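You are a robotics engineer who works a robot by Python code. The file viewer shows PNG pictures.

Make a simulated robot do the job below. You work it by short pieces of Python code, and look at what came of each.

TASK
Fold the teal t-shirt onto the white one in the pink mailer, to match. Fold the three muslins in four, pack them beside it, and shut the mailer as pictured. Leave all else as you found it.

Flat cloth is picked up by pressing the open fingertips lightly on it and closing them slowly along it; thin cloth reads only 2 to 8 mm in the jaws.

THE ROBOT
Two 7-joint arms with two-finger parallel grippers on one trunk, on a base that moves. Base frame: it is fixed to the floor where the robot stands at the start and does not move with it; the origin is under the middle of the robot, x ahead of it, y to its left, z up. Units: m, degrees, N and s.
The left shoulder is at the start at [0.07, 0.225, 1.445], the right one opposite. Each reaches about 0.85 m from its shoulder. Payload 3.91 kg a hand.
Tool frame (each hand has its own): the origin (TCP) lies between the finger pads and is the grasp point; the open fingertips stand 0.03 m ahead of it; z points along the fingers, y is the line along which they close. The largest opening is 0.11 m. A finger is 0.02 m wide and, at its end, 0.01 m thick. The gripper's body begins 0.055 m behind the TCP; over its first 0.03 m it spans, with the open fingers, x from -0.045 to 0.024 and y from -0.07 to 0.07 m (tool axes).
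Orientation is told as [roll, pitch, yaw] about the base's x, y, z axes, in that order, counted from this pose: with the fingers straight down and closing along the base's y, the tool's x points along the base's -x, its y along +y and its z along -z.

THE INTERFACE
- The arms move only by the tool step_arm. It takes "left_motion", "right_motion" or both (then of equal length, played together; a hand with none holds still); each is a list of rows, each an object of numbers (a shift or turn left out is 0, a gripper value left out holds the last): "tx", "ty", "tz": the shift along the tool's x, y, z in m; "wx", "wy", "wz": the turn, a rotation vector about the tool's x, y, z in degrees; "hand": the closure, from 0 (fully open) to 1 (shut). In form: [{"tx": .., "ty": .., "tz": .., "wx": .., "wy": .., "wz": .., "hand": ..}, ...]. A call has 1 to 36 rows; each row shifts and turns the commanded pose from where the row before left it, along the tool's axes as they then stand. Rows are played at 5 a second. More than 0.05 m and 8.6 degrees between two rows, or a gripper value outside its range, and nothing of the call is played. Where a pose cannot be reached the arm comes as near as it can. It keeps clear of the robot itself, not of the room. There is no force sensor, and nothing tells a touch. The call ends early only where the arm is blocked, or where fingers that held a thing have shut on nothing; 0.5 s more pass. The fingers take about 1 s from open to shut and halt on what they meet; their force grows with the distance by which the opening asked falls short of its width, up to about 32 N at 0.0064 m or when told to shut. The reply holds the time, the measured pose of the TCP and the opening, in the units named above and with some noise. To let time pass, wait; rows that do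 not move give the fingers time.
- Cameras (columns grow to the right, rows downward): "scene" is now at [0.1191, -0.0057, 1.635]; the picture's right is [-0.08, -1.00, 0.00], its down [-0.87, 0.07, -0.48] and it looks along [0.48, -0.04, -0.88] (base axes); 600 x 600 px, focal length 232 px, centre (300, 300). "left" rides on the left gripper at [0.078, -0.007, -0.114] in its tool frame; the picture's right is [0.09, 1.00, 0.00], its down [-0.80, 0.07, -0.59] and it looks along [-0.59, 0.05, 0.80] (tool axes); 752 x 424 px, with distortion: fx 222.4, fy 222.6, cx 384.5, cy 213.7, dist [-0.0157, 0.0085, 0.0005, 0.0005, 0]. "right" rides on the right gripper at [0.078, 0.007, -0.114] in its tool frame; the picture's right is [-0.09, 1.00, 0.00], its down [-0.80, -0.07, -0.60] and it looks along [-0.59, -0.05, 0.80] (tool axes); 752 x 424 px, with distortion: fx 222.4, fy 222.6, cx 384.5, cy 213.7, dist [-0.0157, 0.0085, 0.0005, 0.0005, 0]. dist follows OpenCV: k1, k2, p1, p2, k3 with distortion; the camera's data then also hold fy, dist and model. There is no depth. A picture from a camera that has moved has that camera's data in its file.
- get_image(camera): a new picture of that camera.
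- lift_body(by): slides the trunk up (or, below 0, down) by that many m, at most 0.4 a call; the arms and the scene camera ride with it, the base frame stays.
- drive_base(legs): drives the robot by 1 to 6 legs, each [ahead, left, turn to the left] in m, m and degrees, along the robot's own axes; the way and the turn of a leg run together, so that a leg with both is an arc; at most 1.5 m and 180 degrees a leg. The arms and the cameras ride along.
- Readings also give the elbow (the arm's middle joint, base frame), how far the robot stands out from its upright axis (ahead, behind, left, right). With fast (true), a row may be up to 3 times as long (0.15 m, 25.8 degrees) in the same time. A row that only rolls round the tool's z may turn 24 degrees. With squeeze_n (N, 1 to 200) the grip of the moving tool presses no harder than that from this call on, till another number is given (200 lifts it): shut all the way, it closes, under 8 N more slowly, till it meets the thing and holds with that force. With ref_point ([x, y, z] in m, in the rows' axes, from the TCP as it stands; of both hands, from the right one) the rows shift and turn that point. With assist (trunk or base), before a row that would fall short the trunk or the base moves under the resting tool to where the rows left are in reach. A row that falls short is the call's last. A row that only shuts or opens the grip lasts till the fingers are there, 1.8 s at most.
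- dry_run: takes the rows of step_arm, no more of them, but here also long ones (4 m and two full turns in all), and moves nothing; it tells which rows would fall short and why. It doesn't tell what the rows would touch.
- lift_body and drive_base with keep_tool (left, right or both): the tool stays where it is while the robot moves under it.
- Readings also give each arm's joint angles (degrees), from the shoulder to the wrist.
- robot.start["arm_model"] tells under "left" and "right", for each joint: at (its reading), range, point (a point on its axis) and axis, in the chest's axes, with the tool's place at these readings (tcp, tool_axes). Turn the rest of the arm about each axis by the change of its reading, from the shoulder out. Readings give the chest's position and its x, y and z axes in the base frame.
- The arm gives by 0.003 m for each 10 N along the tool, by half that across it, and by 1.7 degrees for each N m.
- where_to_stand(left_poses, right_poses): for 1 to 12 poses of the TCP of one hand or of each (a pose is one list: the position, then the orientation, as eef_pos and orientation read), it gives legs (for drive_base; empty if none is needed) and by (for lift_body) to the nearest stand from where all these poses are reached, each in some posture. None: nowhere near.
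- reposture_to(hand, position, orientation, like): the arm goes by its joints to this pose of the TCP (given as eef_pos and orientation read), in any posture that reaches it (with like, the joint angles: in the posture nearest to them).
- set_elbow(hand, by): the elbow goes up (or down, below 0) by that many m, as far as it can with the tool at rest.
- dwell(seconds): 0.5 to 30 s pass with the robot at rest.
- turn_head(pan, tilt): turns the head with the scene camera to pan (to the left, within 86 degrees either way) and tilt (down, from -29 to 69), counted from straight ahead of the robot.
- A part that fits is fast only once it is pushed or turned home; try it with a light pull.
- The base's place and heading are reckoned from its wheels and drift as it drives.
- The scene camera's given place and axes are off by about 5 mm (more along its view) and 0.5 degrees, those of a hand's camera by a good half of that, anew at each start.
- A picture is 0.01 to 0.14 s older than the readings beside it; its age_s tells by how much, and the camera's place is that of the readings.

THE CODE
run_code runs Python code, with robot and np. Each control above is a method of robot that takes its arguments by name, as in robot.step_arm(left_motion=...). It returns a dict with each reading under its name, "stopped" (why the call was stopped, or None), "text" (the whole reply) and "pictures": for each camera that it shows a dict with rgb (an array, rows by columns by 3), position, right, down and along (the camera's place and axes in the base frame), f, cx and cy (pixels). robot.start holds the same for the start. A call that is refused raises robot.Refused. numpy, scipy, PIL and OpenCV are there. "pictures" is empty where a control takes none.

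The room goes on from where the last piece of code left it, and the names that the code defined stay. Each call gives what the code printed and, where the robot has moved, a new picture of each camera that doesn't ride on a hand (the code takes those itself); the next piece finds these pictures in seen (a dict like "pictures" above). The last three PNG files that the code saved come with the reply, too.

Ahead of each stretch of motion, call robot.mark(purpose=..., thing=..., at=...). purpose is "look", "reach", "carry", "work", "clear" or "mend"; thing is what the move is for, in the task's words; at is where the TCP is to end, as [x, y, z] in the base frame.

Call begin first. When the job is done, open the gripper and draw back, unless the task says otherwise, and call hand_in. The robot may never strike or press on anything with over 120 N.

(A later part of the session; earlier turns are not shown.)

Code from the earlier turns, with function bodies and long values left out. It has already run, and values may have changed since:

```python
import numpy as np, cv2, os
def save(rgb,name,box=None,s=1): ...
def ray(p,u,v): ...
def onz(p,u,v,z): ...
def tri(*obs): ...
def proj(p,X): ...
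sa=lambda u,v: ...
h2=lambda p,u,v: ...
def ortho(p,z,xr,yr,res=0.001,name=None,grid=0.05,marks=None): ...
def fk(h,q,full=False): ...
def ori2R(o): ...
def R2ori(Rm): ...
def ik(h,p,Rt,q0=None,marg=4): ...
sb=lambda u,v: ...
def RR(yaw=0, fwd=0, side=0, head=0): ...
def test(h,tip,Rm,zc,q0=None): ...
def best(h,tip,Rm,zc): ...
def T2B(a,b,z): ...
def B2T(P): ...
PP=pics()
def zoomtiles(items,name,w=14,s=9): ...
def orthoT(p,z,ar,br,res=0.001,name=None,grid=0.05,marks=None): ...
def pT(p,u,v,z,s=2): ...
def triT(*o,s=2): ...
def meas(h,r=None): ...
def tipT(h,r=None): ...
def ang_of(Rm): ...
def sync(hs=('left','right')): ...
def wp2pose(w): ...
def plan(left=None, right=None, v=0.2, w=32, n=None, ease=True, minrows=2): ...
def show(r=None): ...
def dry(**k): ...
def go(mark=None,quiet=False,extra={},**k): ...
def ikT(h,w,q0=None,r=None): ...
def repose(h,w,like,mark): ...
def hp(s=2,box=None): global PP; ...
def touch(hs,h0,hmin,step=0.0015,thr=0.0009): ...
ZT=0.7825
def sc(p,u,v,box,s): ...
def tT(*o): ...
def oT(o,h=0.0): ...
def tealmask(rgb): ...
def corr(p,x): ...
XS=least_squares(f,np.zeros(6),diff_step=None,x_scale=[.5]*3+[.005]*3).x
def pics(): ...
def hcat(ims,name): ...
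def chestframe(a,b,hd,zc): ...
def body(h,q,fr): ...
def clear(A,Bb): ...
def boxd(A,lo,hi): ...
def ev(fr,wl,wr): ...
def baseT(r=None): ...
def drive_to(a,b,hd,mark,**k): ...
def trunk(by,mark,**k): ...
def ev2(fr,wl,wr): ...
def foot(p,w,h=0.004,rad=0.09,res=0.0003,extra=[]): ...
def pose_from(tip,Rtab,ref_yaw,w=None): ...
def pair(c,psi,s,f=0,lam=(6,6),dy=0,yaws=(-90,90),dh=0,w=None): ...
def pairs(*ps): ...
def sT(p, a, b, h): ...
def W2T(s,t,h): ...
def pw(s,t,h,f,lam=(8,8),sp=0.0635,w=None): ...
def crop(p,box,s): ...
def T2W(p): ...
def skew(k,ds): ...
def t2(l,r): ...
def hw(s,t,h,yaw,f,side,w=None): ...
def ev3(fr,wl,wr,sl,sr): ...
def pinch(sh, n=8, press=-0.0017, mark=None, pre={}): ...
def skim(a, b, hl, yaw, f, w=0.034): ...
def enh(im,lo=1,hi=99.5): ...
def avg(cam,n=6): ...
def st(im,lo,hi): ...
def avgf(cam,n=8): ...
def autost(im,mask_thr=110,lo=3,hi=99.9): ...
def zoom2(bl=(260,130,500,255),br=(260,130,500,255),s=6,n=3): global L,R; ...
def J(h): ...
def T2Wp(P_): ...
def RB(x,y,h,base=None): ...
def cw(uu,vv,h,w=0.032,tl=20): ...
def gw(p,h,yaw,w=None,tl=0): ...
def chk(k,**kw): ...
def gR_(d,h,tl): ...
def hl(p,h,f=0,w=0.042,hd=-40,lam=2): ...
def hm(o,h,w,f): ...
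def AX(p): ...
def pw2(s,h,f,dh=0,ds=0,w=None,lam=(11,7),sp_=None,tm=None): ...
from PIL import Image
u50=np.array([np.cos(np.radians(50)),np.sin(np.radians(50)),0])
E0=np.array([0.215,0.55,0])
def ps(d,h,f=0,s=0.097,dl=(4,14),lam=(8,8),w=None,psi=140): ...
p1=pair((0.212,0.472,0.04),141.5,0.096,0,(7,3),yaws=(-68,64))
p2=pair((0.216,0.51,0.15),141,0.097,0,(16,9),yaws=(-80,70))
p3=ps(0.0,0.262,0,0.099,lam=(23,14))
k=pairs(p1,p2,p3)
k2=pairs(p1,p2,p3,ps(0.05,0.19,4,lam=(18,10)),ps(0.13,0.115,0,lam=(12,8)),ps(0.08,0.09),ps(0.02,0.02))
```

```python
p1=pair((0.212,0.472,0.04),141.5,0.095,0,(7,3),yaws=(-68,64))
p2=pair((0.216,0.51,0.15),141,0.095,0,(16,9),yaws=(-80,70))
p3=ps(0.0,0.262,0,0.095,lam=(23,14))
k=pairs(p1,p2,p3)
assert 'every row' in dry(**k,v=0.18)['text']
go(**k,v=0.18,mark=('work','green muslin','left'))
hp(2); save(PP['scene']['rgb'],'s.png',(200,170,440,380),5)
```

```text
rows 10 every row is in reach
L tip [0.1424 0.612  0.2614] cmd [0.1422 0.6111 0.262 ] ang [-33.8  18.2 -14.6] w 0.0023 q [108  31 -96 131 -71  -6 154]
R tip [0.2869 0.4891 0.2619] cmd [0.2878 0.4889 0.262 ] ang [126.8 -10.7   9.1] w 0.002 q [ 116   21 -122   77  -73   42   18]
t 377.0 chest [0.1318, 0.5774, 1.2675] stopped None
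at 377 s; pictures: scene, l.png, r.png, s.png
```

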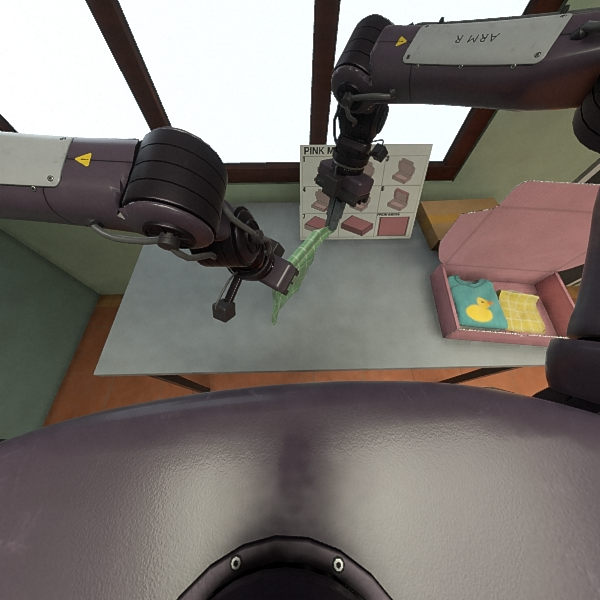

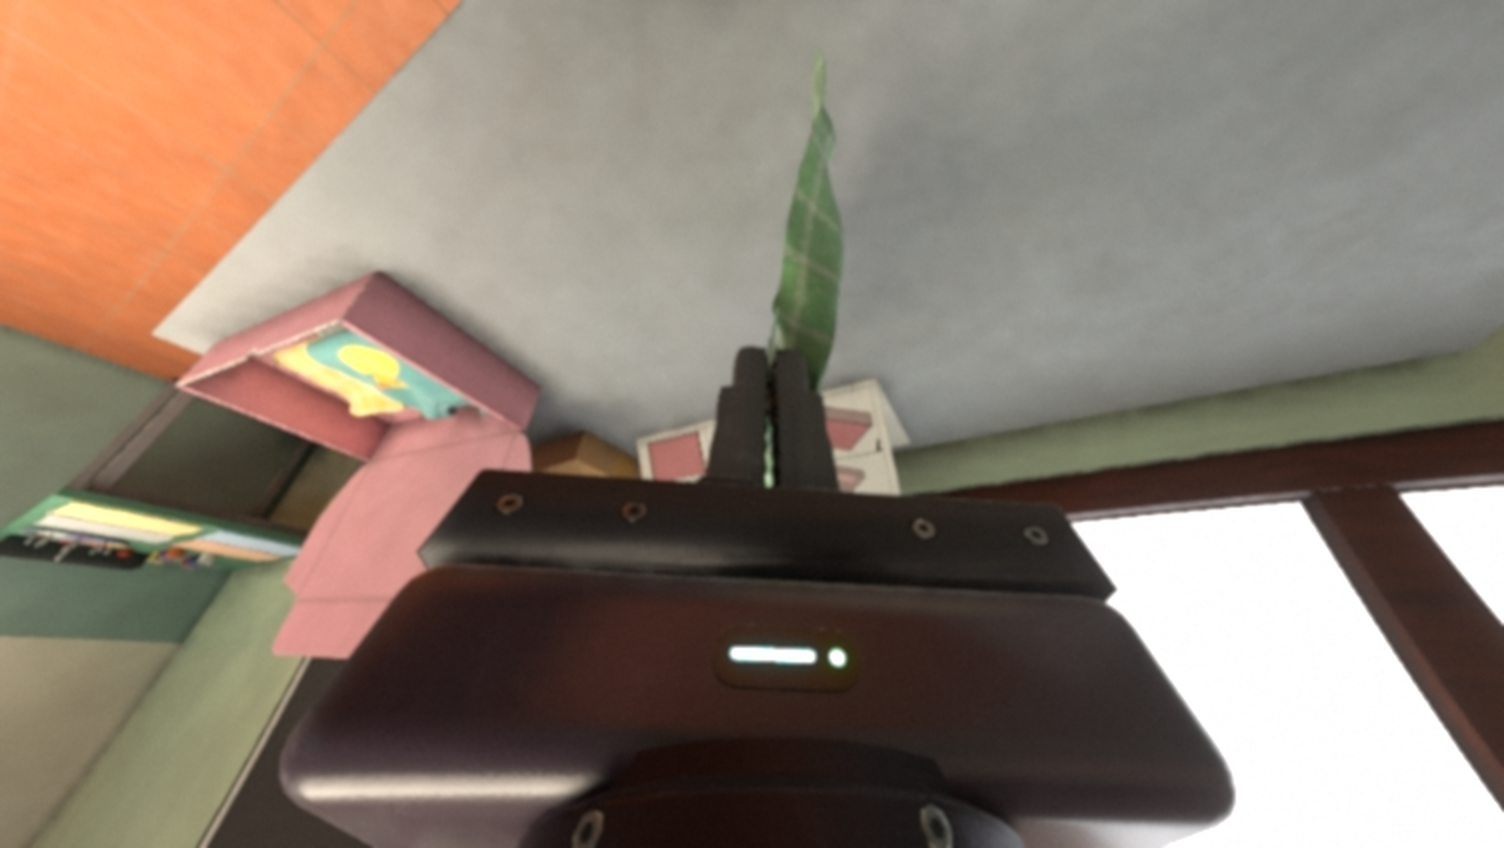

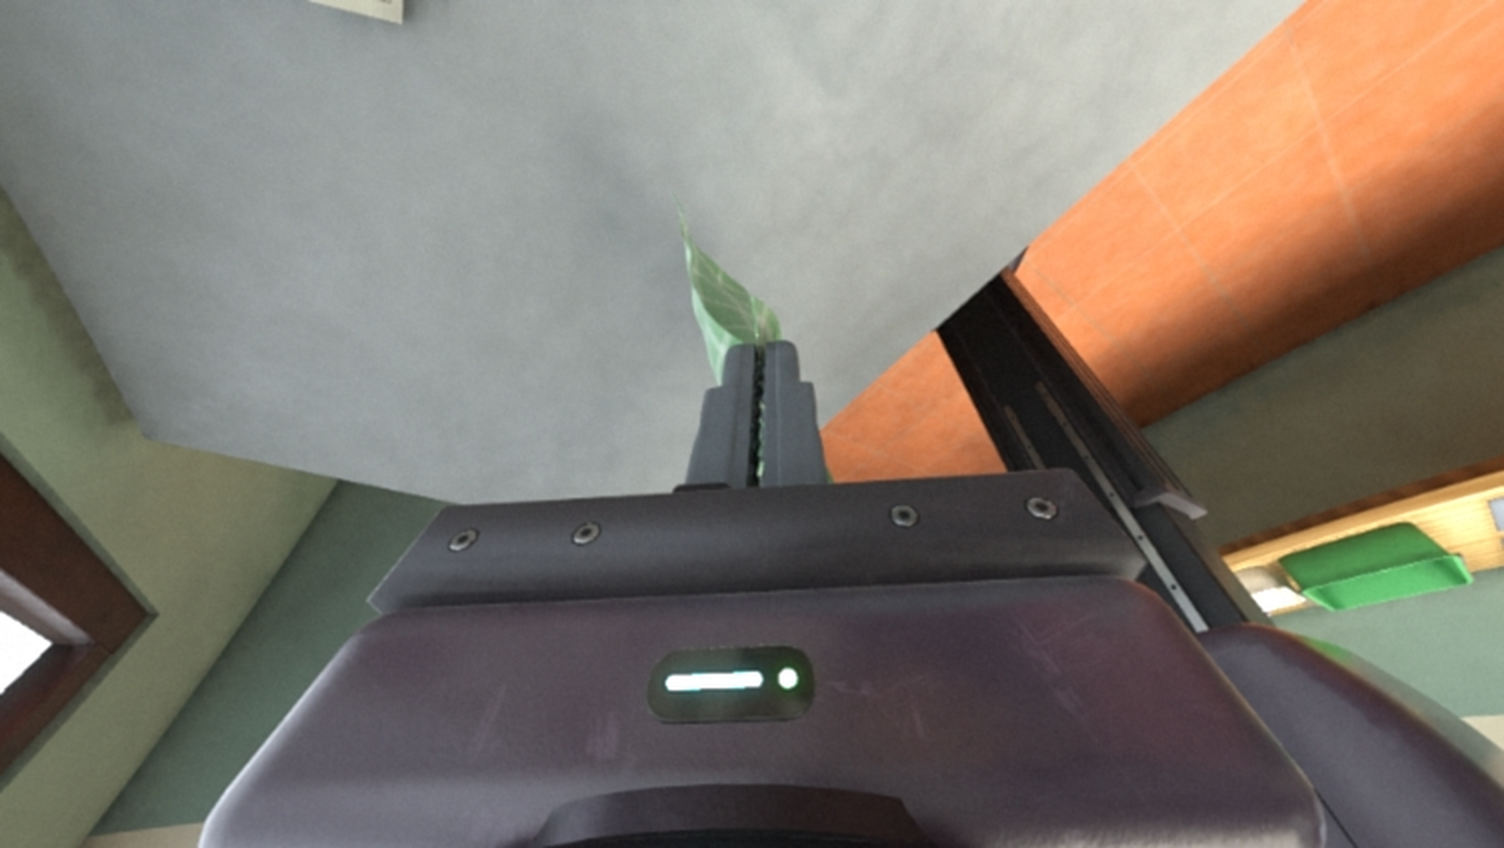

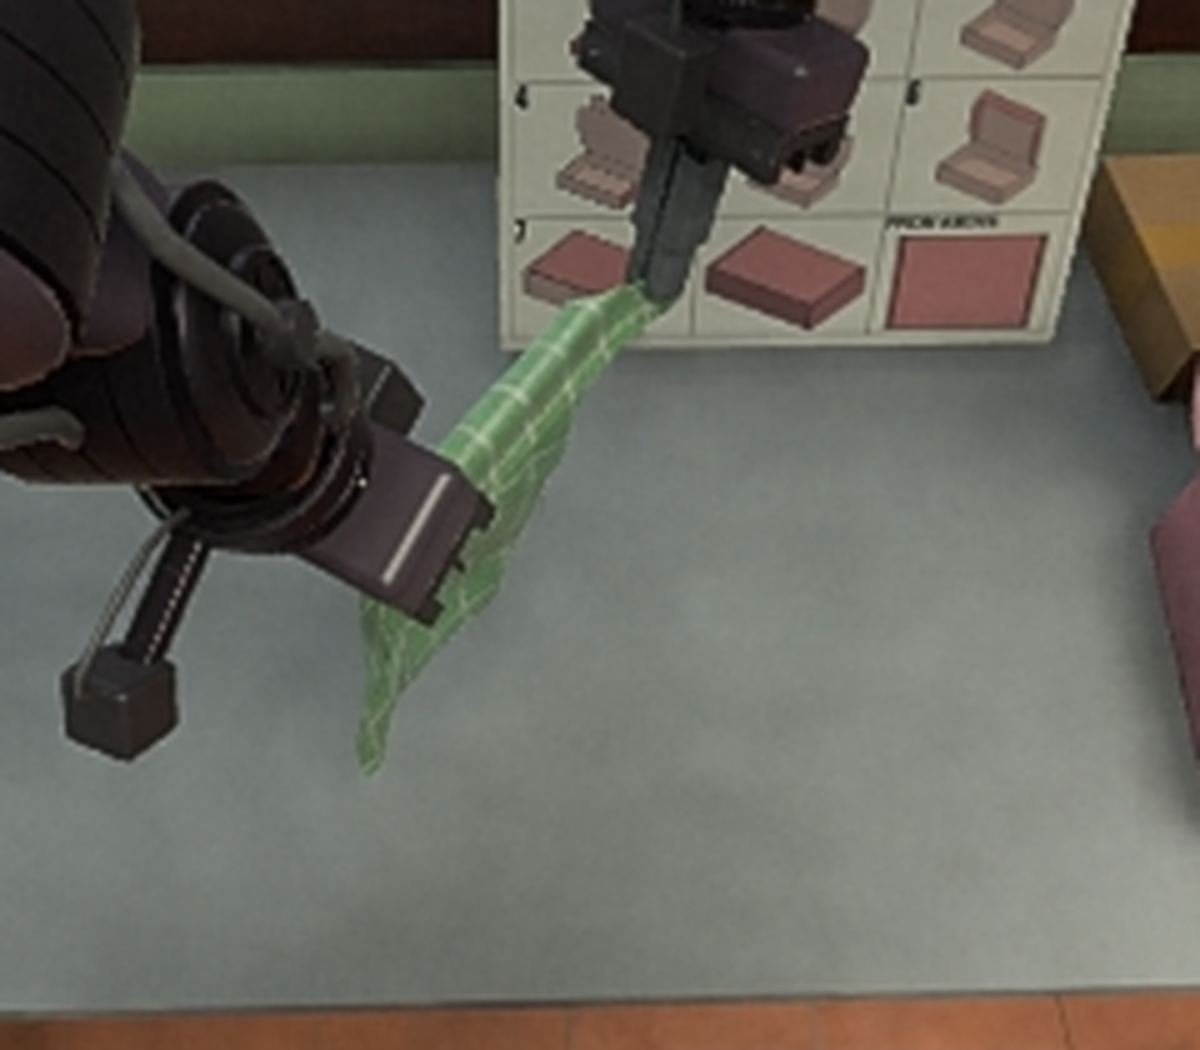

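```python
BS=(200,170,440,380)
X,e=tT(h2(PP['left'],820,56),sc(PP['scene'],366,776,BS,5)); print(X,e)
for h in (0.02,0.03,0.04,0.05): print(h,oT(h2(PP['left'],820,56),h),oT(h2(PP['right'],676,197),h))
```

```text
[0.1138 0.6461 0.1074] [0.0026, 0.0026]
0.02 [0.1436 0.6313 0.02  ] [0.3134 0.5499 0.02  ]
0.03 [0.1405 0.6329 0.03  ] [0.3145 0.5458 0.03  ]
0.04 [0.1374 0.6344 0.04  ] [0.3155 0.5417 0.04  ]
0.05 [0.1343 0.636  0.05  ] [0.3166 0.5377 0.05  ]
at 377 s; pictures: none, as the robot has not moved
```

```python
from PIL import ImageDraw
v140=np.array([np.cos(np.radians(140)),np.sin(np.radians(140)),0])
def ov(P,name,polys,box=None,s=2):
    im=Image.fromarray(P['rgb'].astype(np.uint8)); box=box or (0,0,im.width,im.height)
    im=im.crop(box); im=im.resize((int(im.width*s),int(im.height*s)),Image.LANCZOS); dr=ImageDraw.Draw(im)
    for poly,col in polys:
        pts=[]
        for a_,b_ in zip(poly[:-1],poly[1:]):
            for t in np.linspace(0,1,12):
                q=np.array(a_)+(np.array(b_)-np.array(a_))*t; uv=proj(P,T2B(q[0],q[1],q[2]+ZT))[0]
                pts.append(((uv[0]-box[0]+.5)*s-.5,(uv[1]-box[1]+.5)*s-.5))
        dr.line(pts,fill=col,width=1)
    im.save(name)
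sheet=[E0+0.12*v140+[0,0,0.262],E0+0.126*v140+[0,0,0.035],E0-0.126*v140+[0,0,0.035],E0-0.12*v140+[0,0,0.262]]
S=corr(avgf('scene',6),XS); L=avgf('left',4); R=avgf('right',4)
ov(S,'s.png',[(sheet,'red')],(240,200,370,350),8); ov(L,'l.png',[(sheet,'red')],(310,0,500,250),4); ov(R,'r.png',[(sheet,'red')],(290,30,480,260),4)
```

```text
at 379 s; pictures: s.png, l.png, r.png
```

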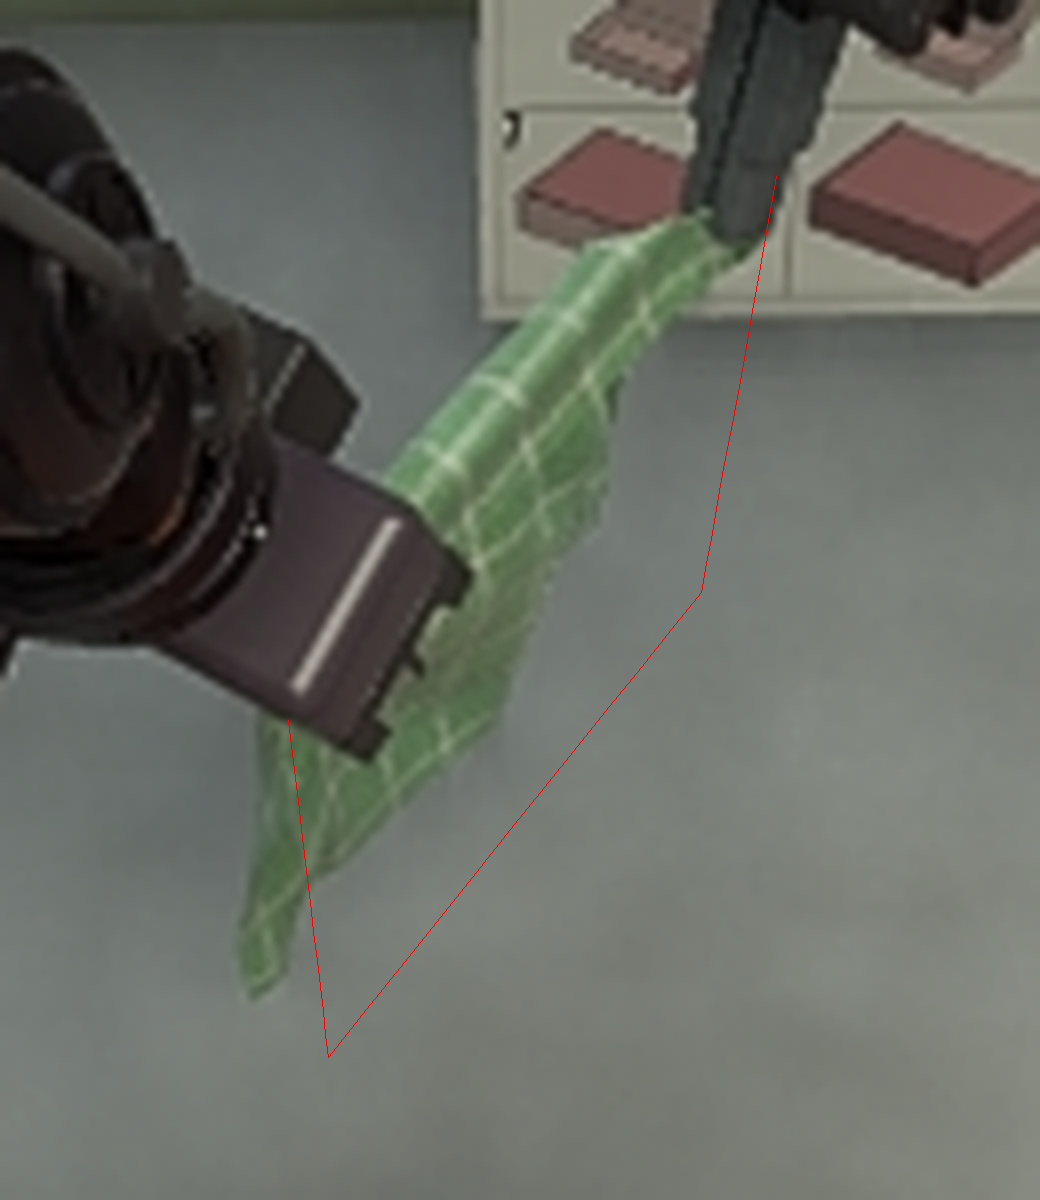

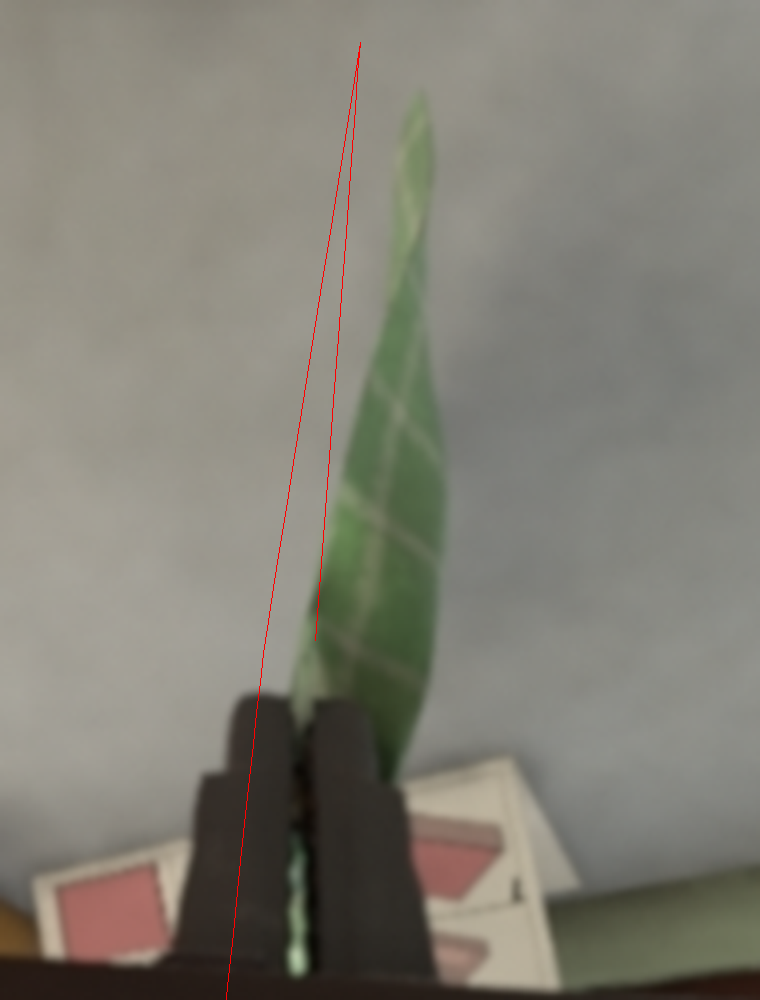

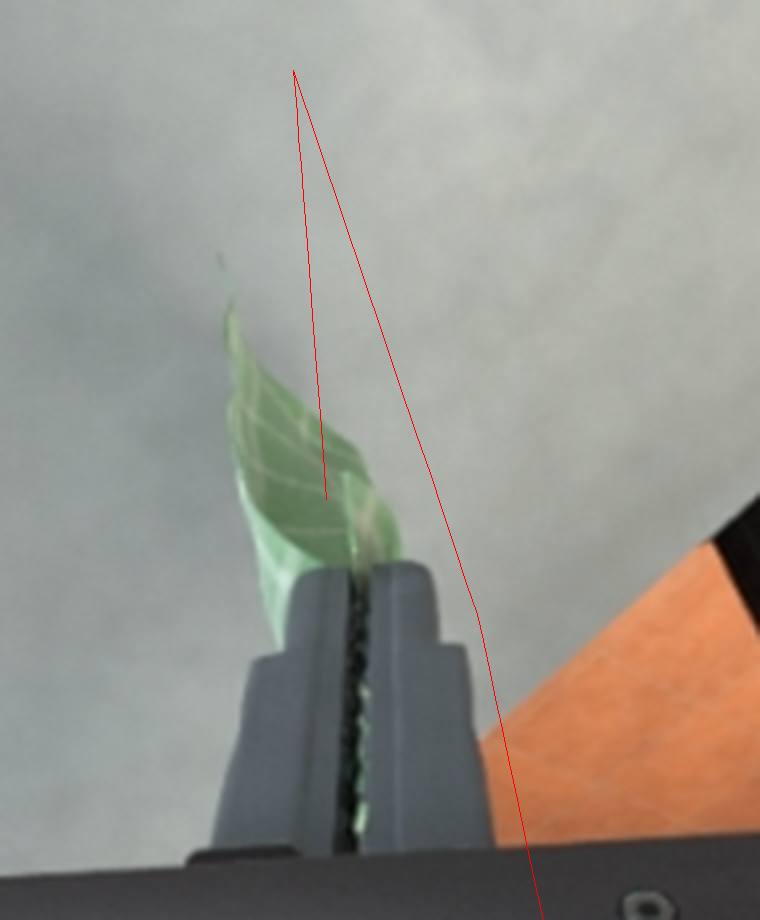

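```python
k=pairs(ps(0.022,0.232,2,0.095,lam=(21,12)),ps(0.07,0.195,5,0.095,lam=(18,10)),ps(0.125,0.155,8,0.095,lam=(15,8)),ps(0.168,0.122,8,0.095,lam=(13,8)))
chk(k)
assert 'every row' in dry(**k,v=0.15)['text']
go(**k,v=0.15,mark=('work','green muslin','left'))
hp(2); orthoT(PP['scene'],ZT+0.002,(0.08,0.5),(0.38,0.85),0.0005,'o.png')
```

```text
min clear 0.116 lid 0.193 (0, 0, 0.116, [97, 38, -114, 107, -62, -13, 120], [92, -12, -137, 30, -51, 48, 23])
rows 9 every row is in reach
L tip [0.2502 0.7406 0.1217] cmd [0.2502 0.7398 0.122 ] ang [-36.5  15.1  -2.4] w 0.0023 q [  96   38 -113  108  -62  -14  120]
R tip [0.3956 0.6185 0.122 ] cmd [0.3958 0.6176 0.122 ] ang [126.7  -1.1  11.4] w 0.002 q [  91  -12 -134   28  -55   46   19]
t 382.1 chest [0.1322, 0.5784, 1.2676] stopped None
at 382 s; pictures: scene, l.png, r.png, o.png
```

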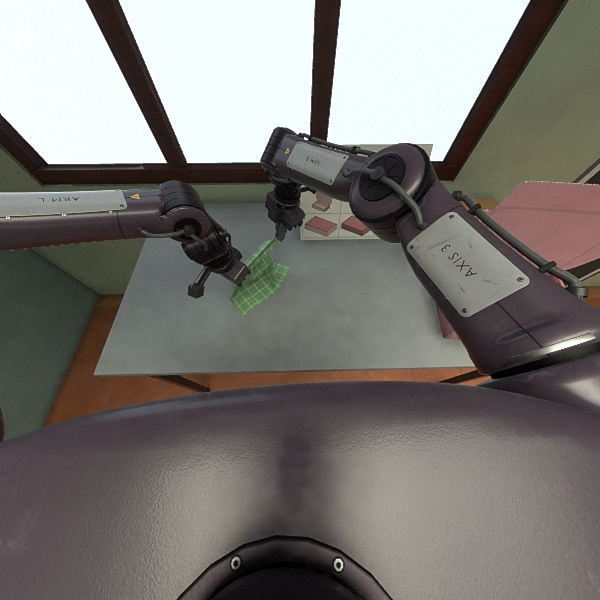

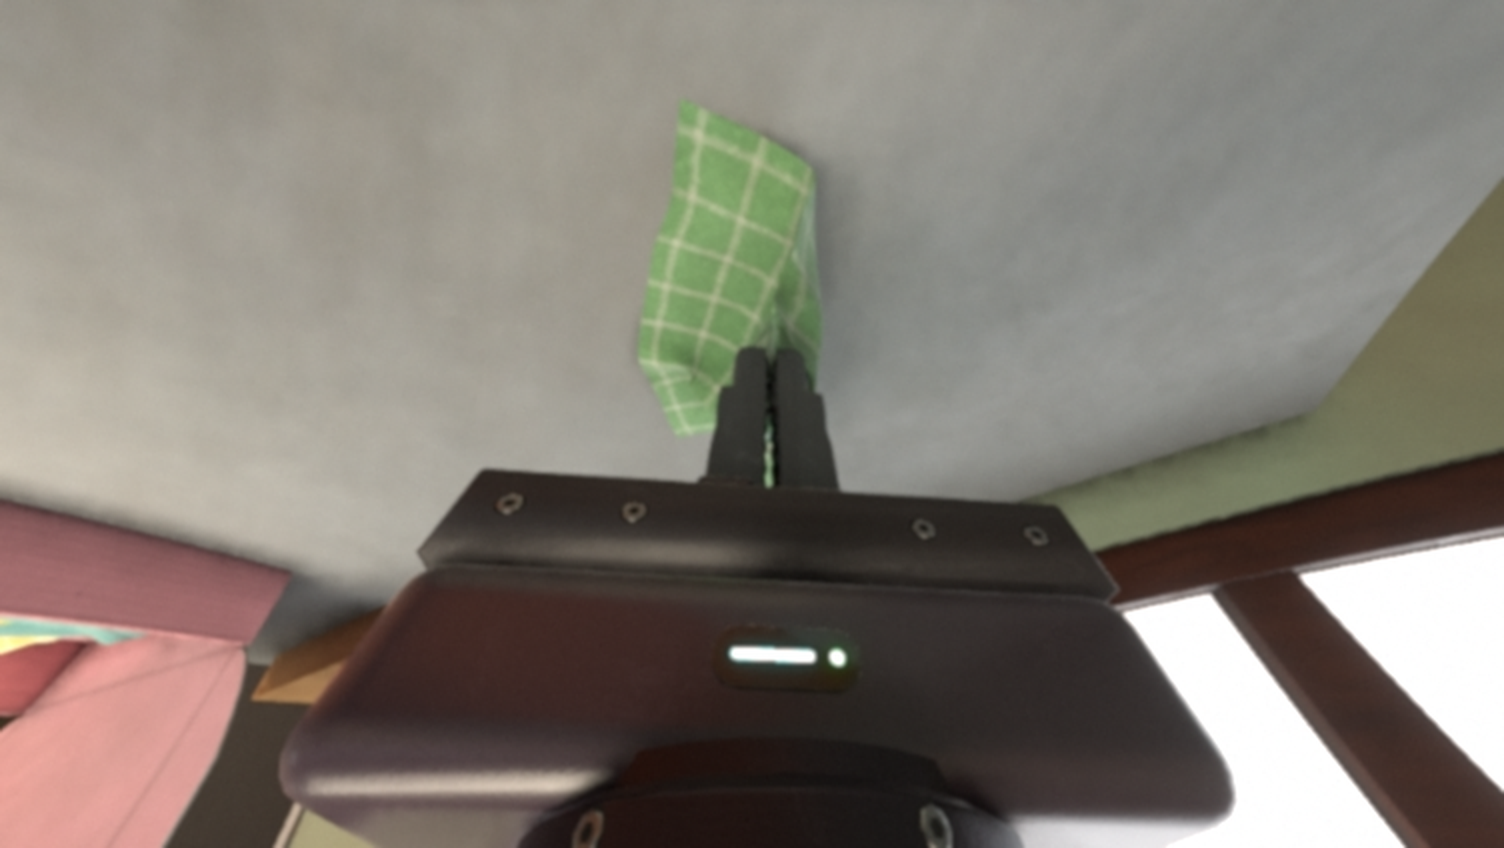

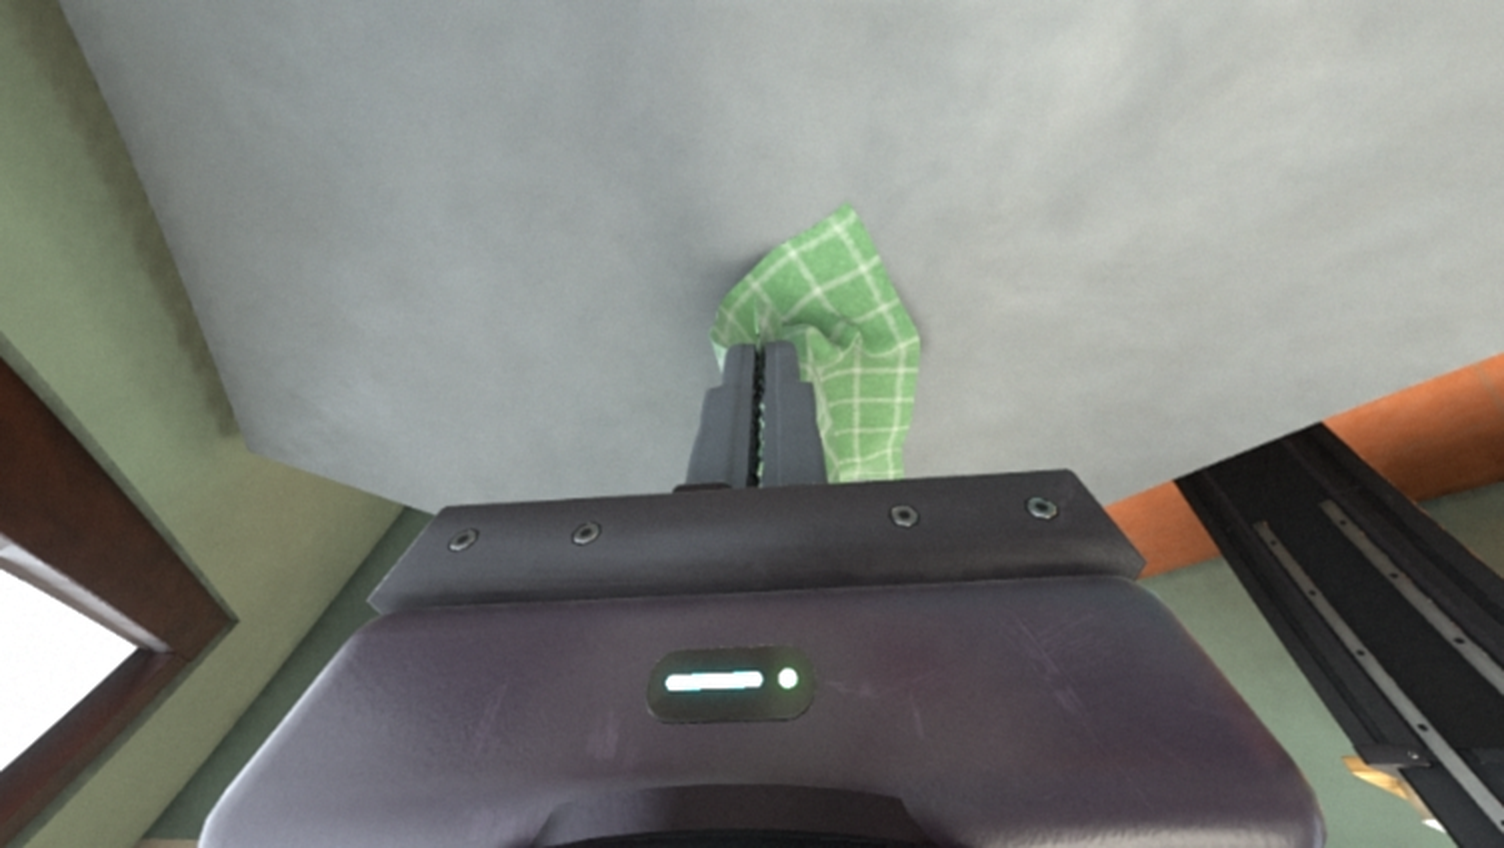

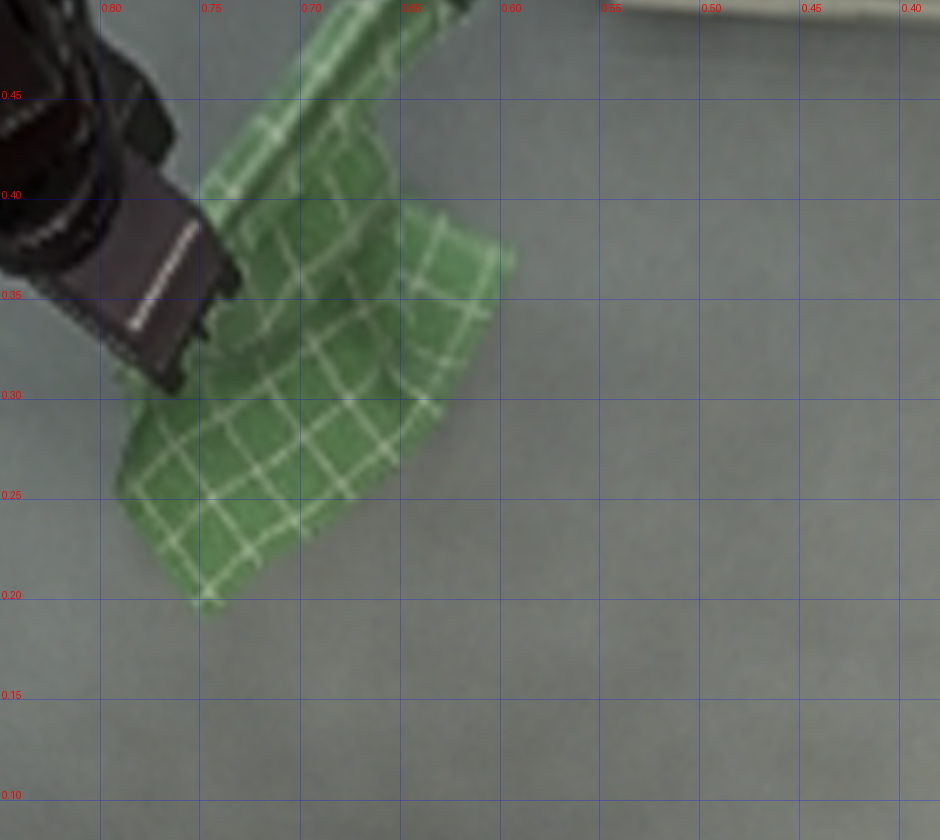

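```python
k=pairs(ps(0.190,0.098,10,0.096,lam=(11,7)),ps(0.198,0.072,12,0.097,lam=(9,6)),ps(0.182,0.048,14,0.098,dl=(10,18),lam=(7,5)))
chk(k)
assert 'every row' in dry(**k,v=0.10)['text']
go(**k,v=0.10,mark=('work','green muslin','left'))
hp(2); orthoT(PP['scene'],ZT+0.002,(0.08,0.5),(0.48,0.92),0.0005,'o.png')
```

```text
min clear 0.091 lid 0.251 (0, 0, 0.093, [88, 28, -117, 96, -62, -20, 125], [80, -12, -131, 22, -47, 36, 22])
rows 6 every row is in reach
L tip [0.2579 0.752  0.0471] cmd [0.2569 0.7524 0.048 ] ang [-31.7  14.7   5.9] w 0.0023 q [  89   28 -118   96  -62  -20  126]
R tip [0.4057 0.627  0.0469] cmd [0.4071 0.6264 0.048 ] ang [122.3   5.2  14.1] w 0.002 q [  82  -10 -131   27  -45   34   24]
t 383.8 chest [0.1323, 0.5783, 1.2676] stopped None
at 384 s; pictures: scene, l.png, r.png, o.png
```

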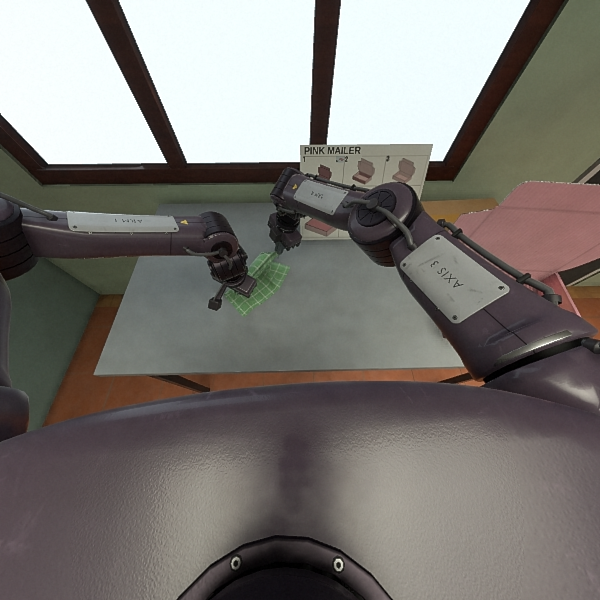

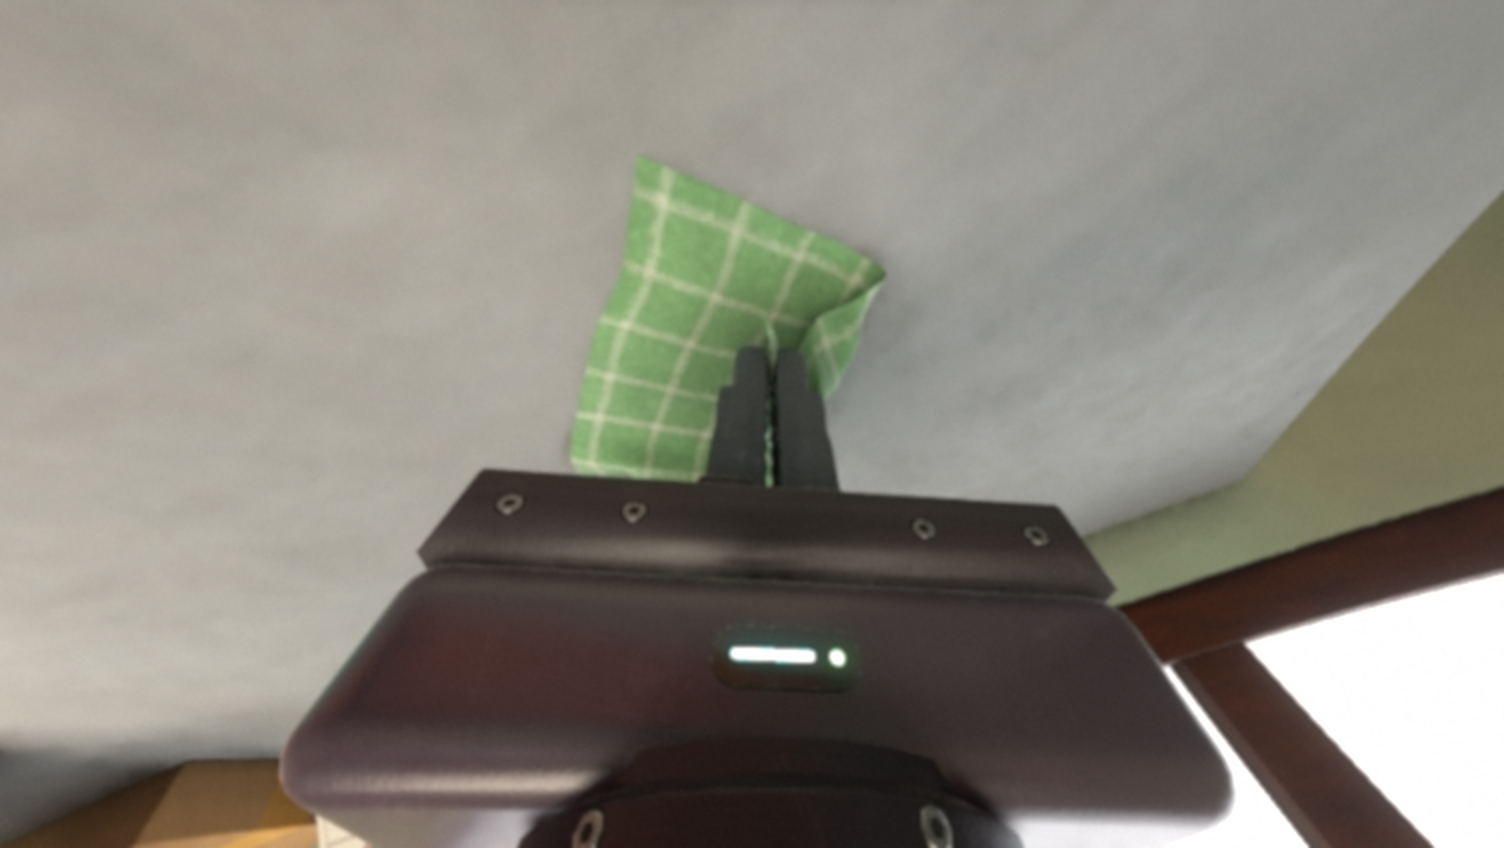

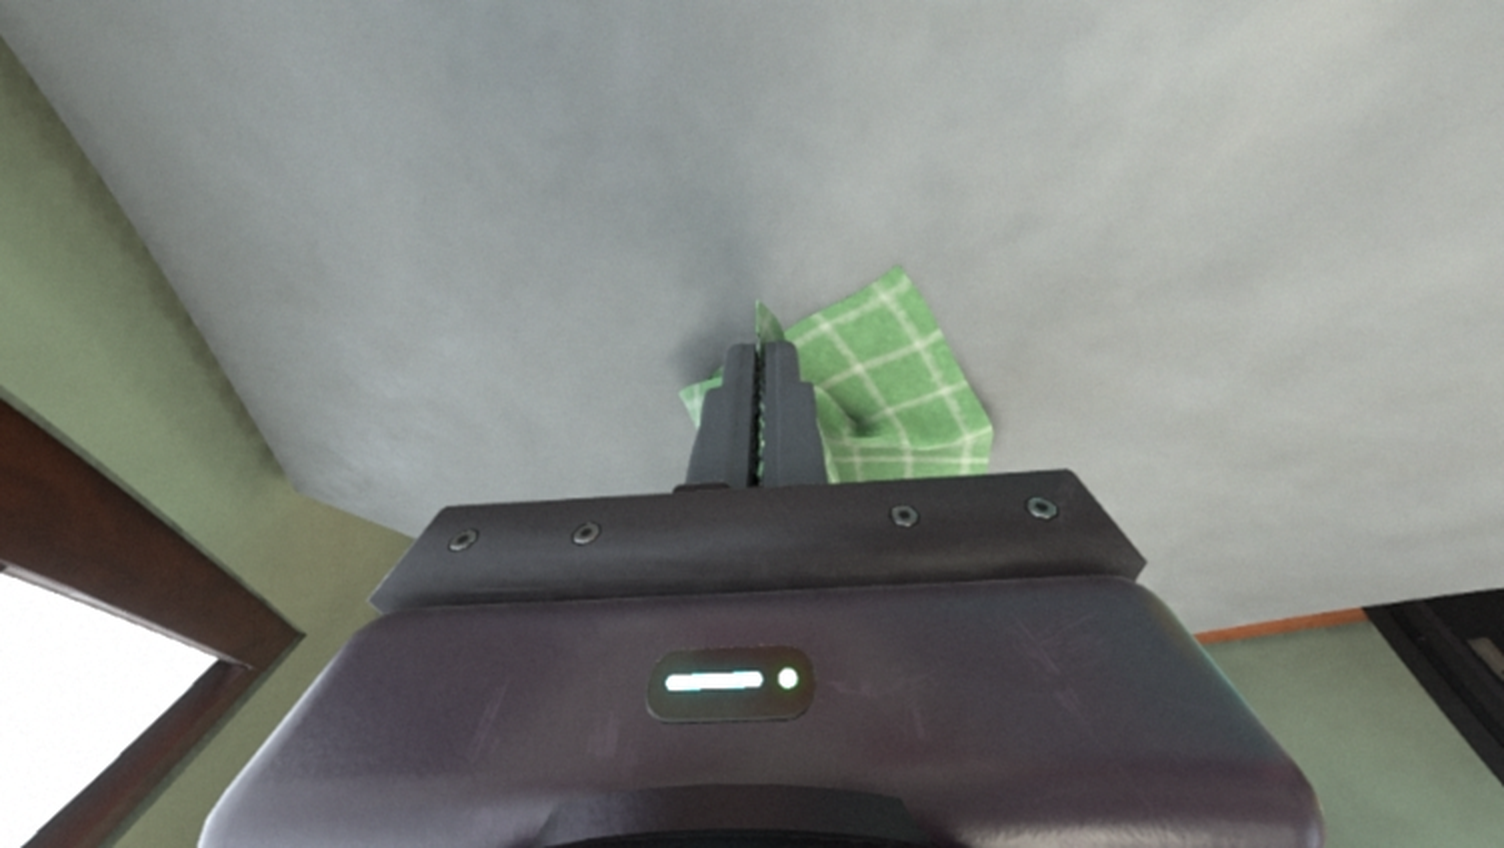

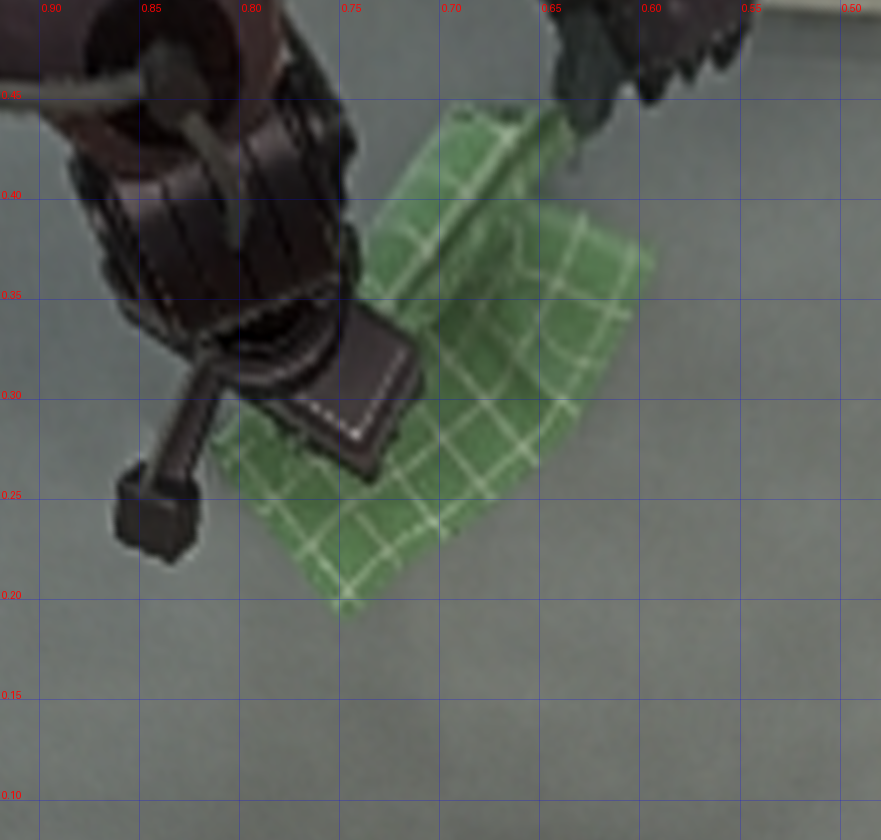

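```python
k=pairs(pair((0.310,0.680,0.036),136,0.098,10,(6,5),yaws=(-76,70)),pair((0.288,0.669,0.024),132,0.098,4,(5,5),yaws=(-72,70)))
chk(k)
assert 'every row' in dry(**k,v=0.08)['text']
go(**k,v=0.08,mark=('work','green muslin','left'))
hp(2); S=corr(avgf('scene',6),XS); orthoT(S,ZT+0.004,(0.12,0.46),(0.52,0.88),0.0004,'o.png',0.02)
```

```text
min clear 0.097 lid 0.224 (0, 0, 0.1, [85, 32, -117, 96, -58, -12, 122], [82, -7, -127, 36, -55, 27, 32])
rows 6 every row is in reach
L tip [0.2236 0.7413 0.0234] cmd [0.2224 0.7418 0.024 ] ang [-30.2   6.5  -1.1] w 0.0023 q [  85   32 -116   96  -58  -13  122]
R tip [0.3525 0.5974 0.0239] cmd [0.3536 0.5962 0.024 ] ang [112.5  -0.3   6.6] w 0.002 q [  82   -6 -125   38  -56   26   32]
t 385.6 chest [0.1322, 0.5781, 1.2676] stopped None
at 386 s; pictures: scene, l.png, r.png, o.png
```

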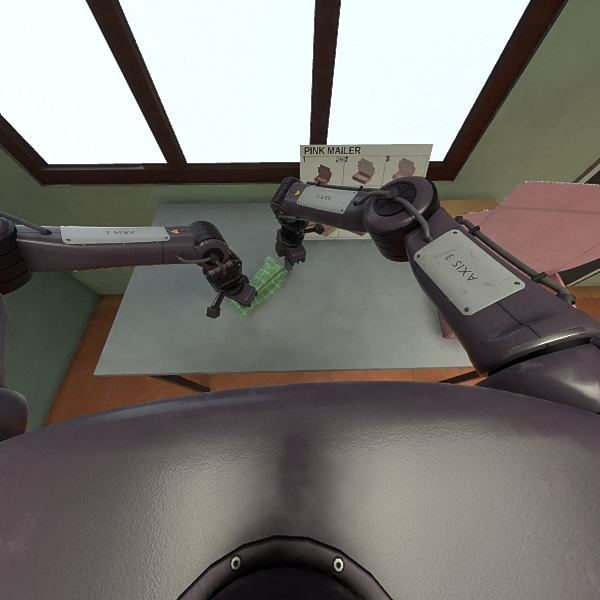

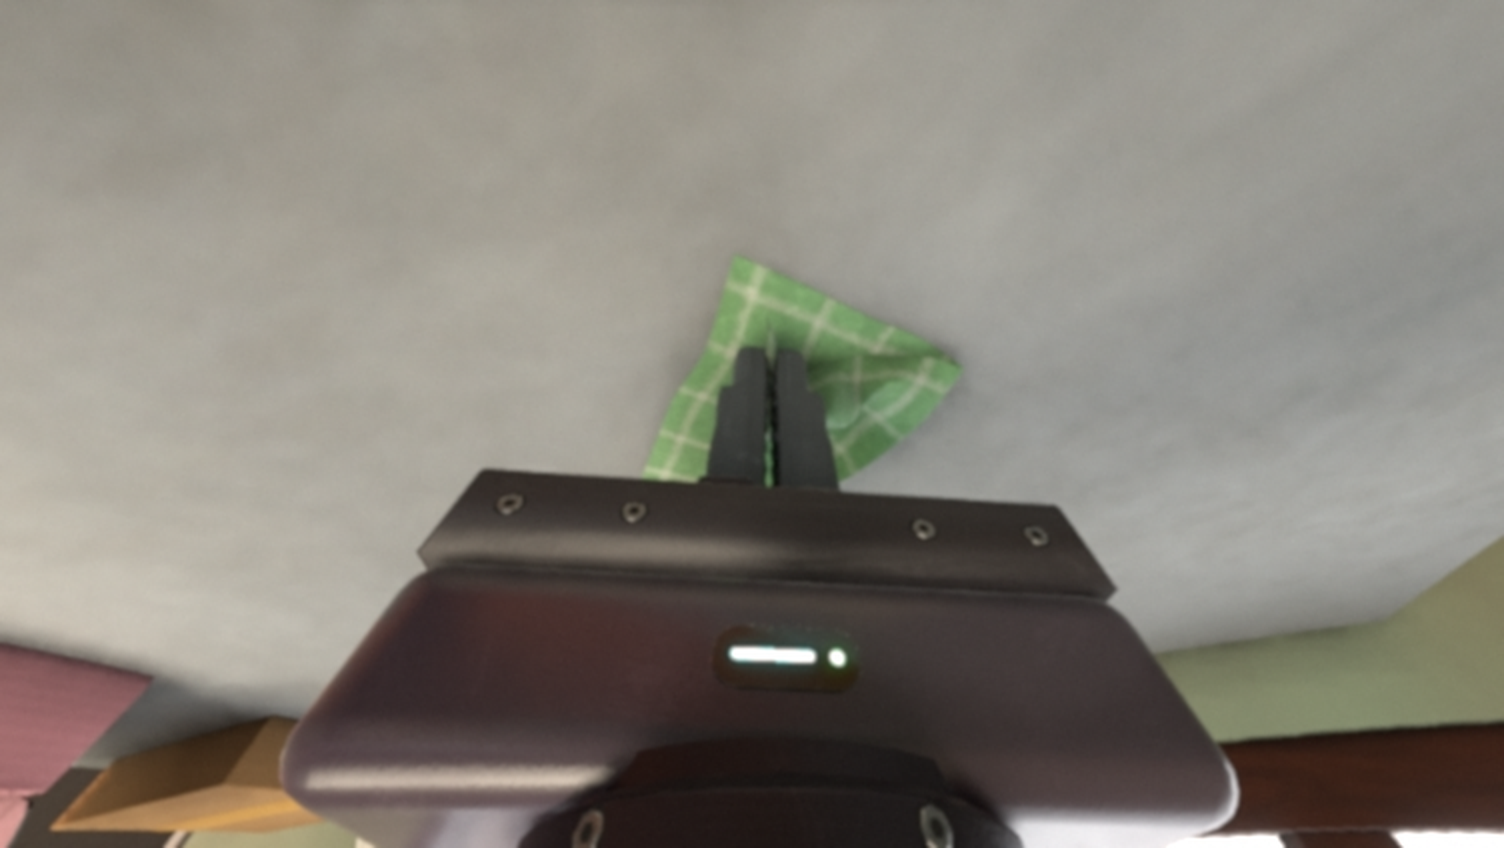

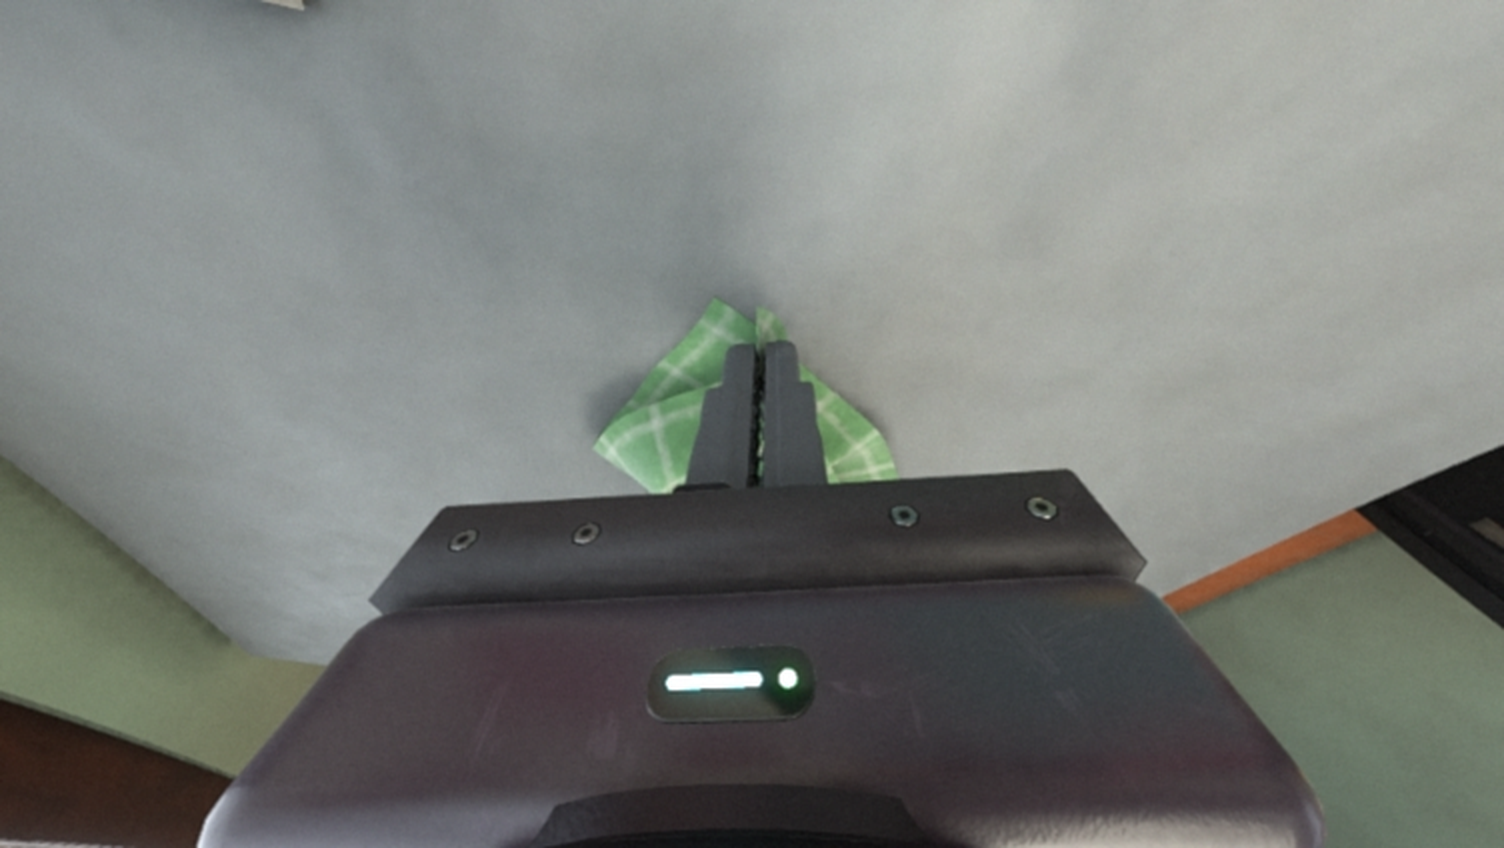

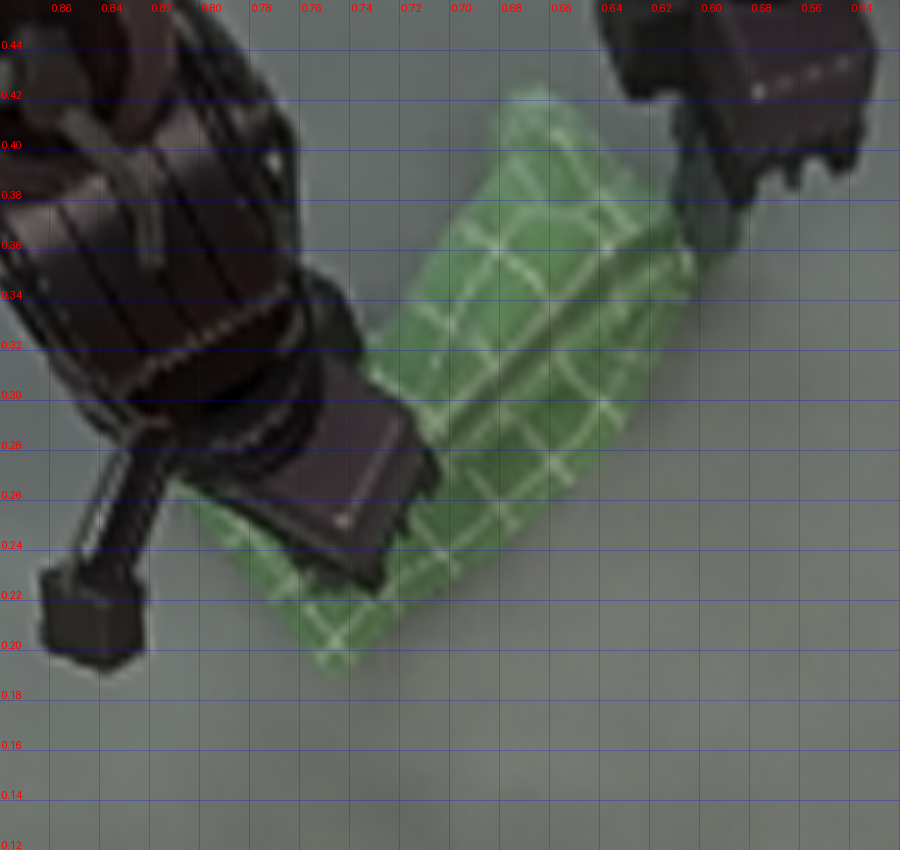

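```python
S=corr(avgf('scene',10),XS); save(S['rgb'],'s.png',(215,240,315,330),12)
zoom2((290,110,500,250),(280,130,480,255),6,4)
```

```text
at 386 s; pictures: s.png, l.png, r.png
```

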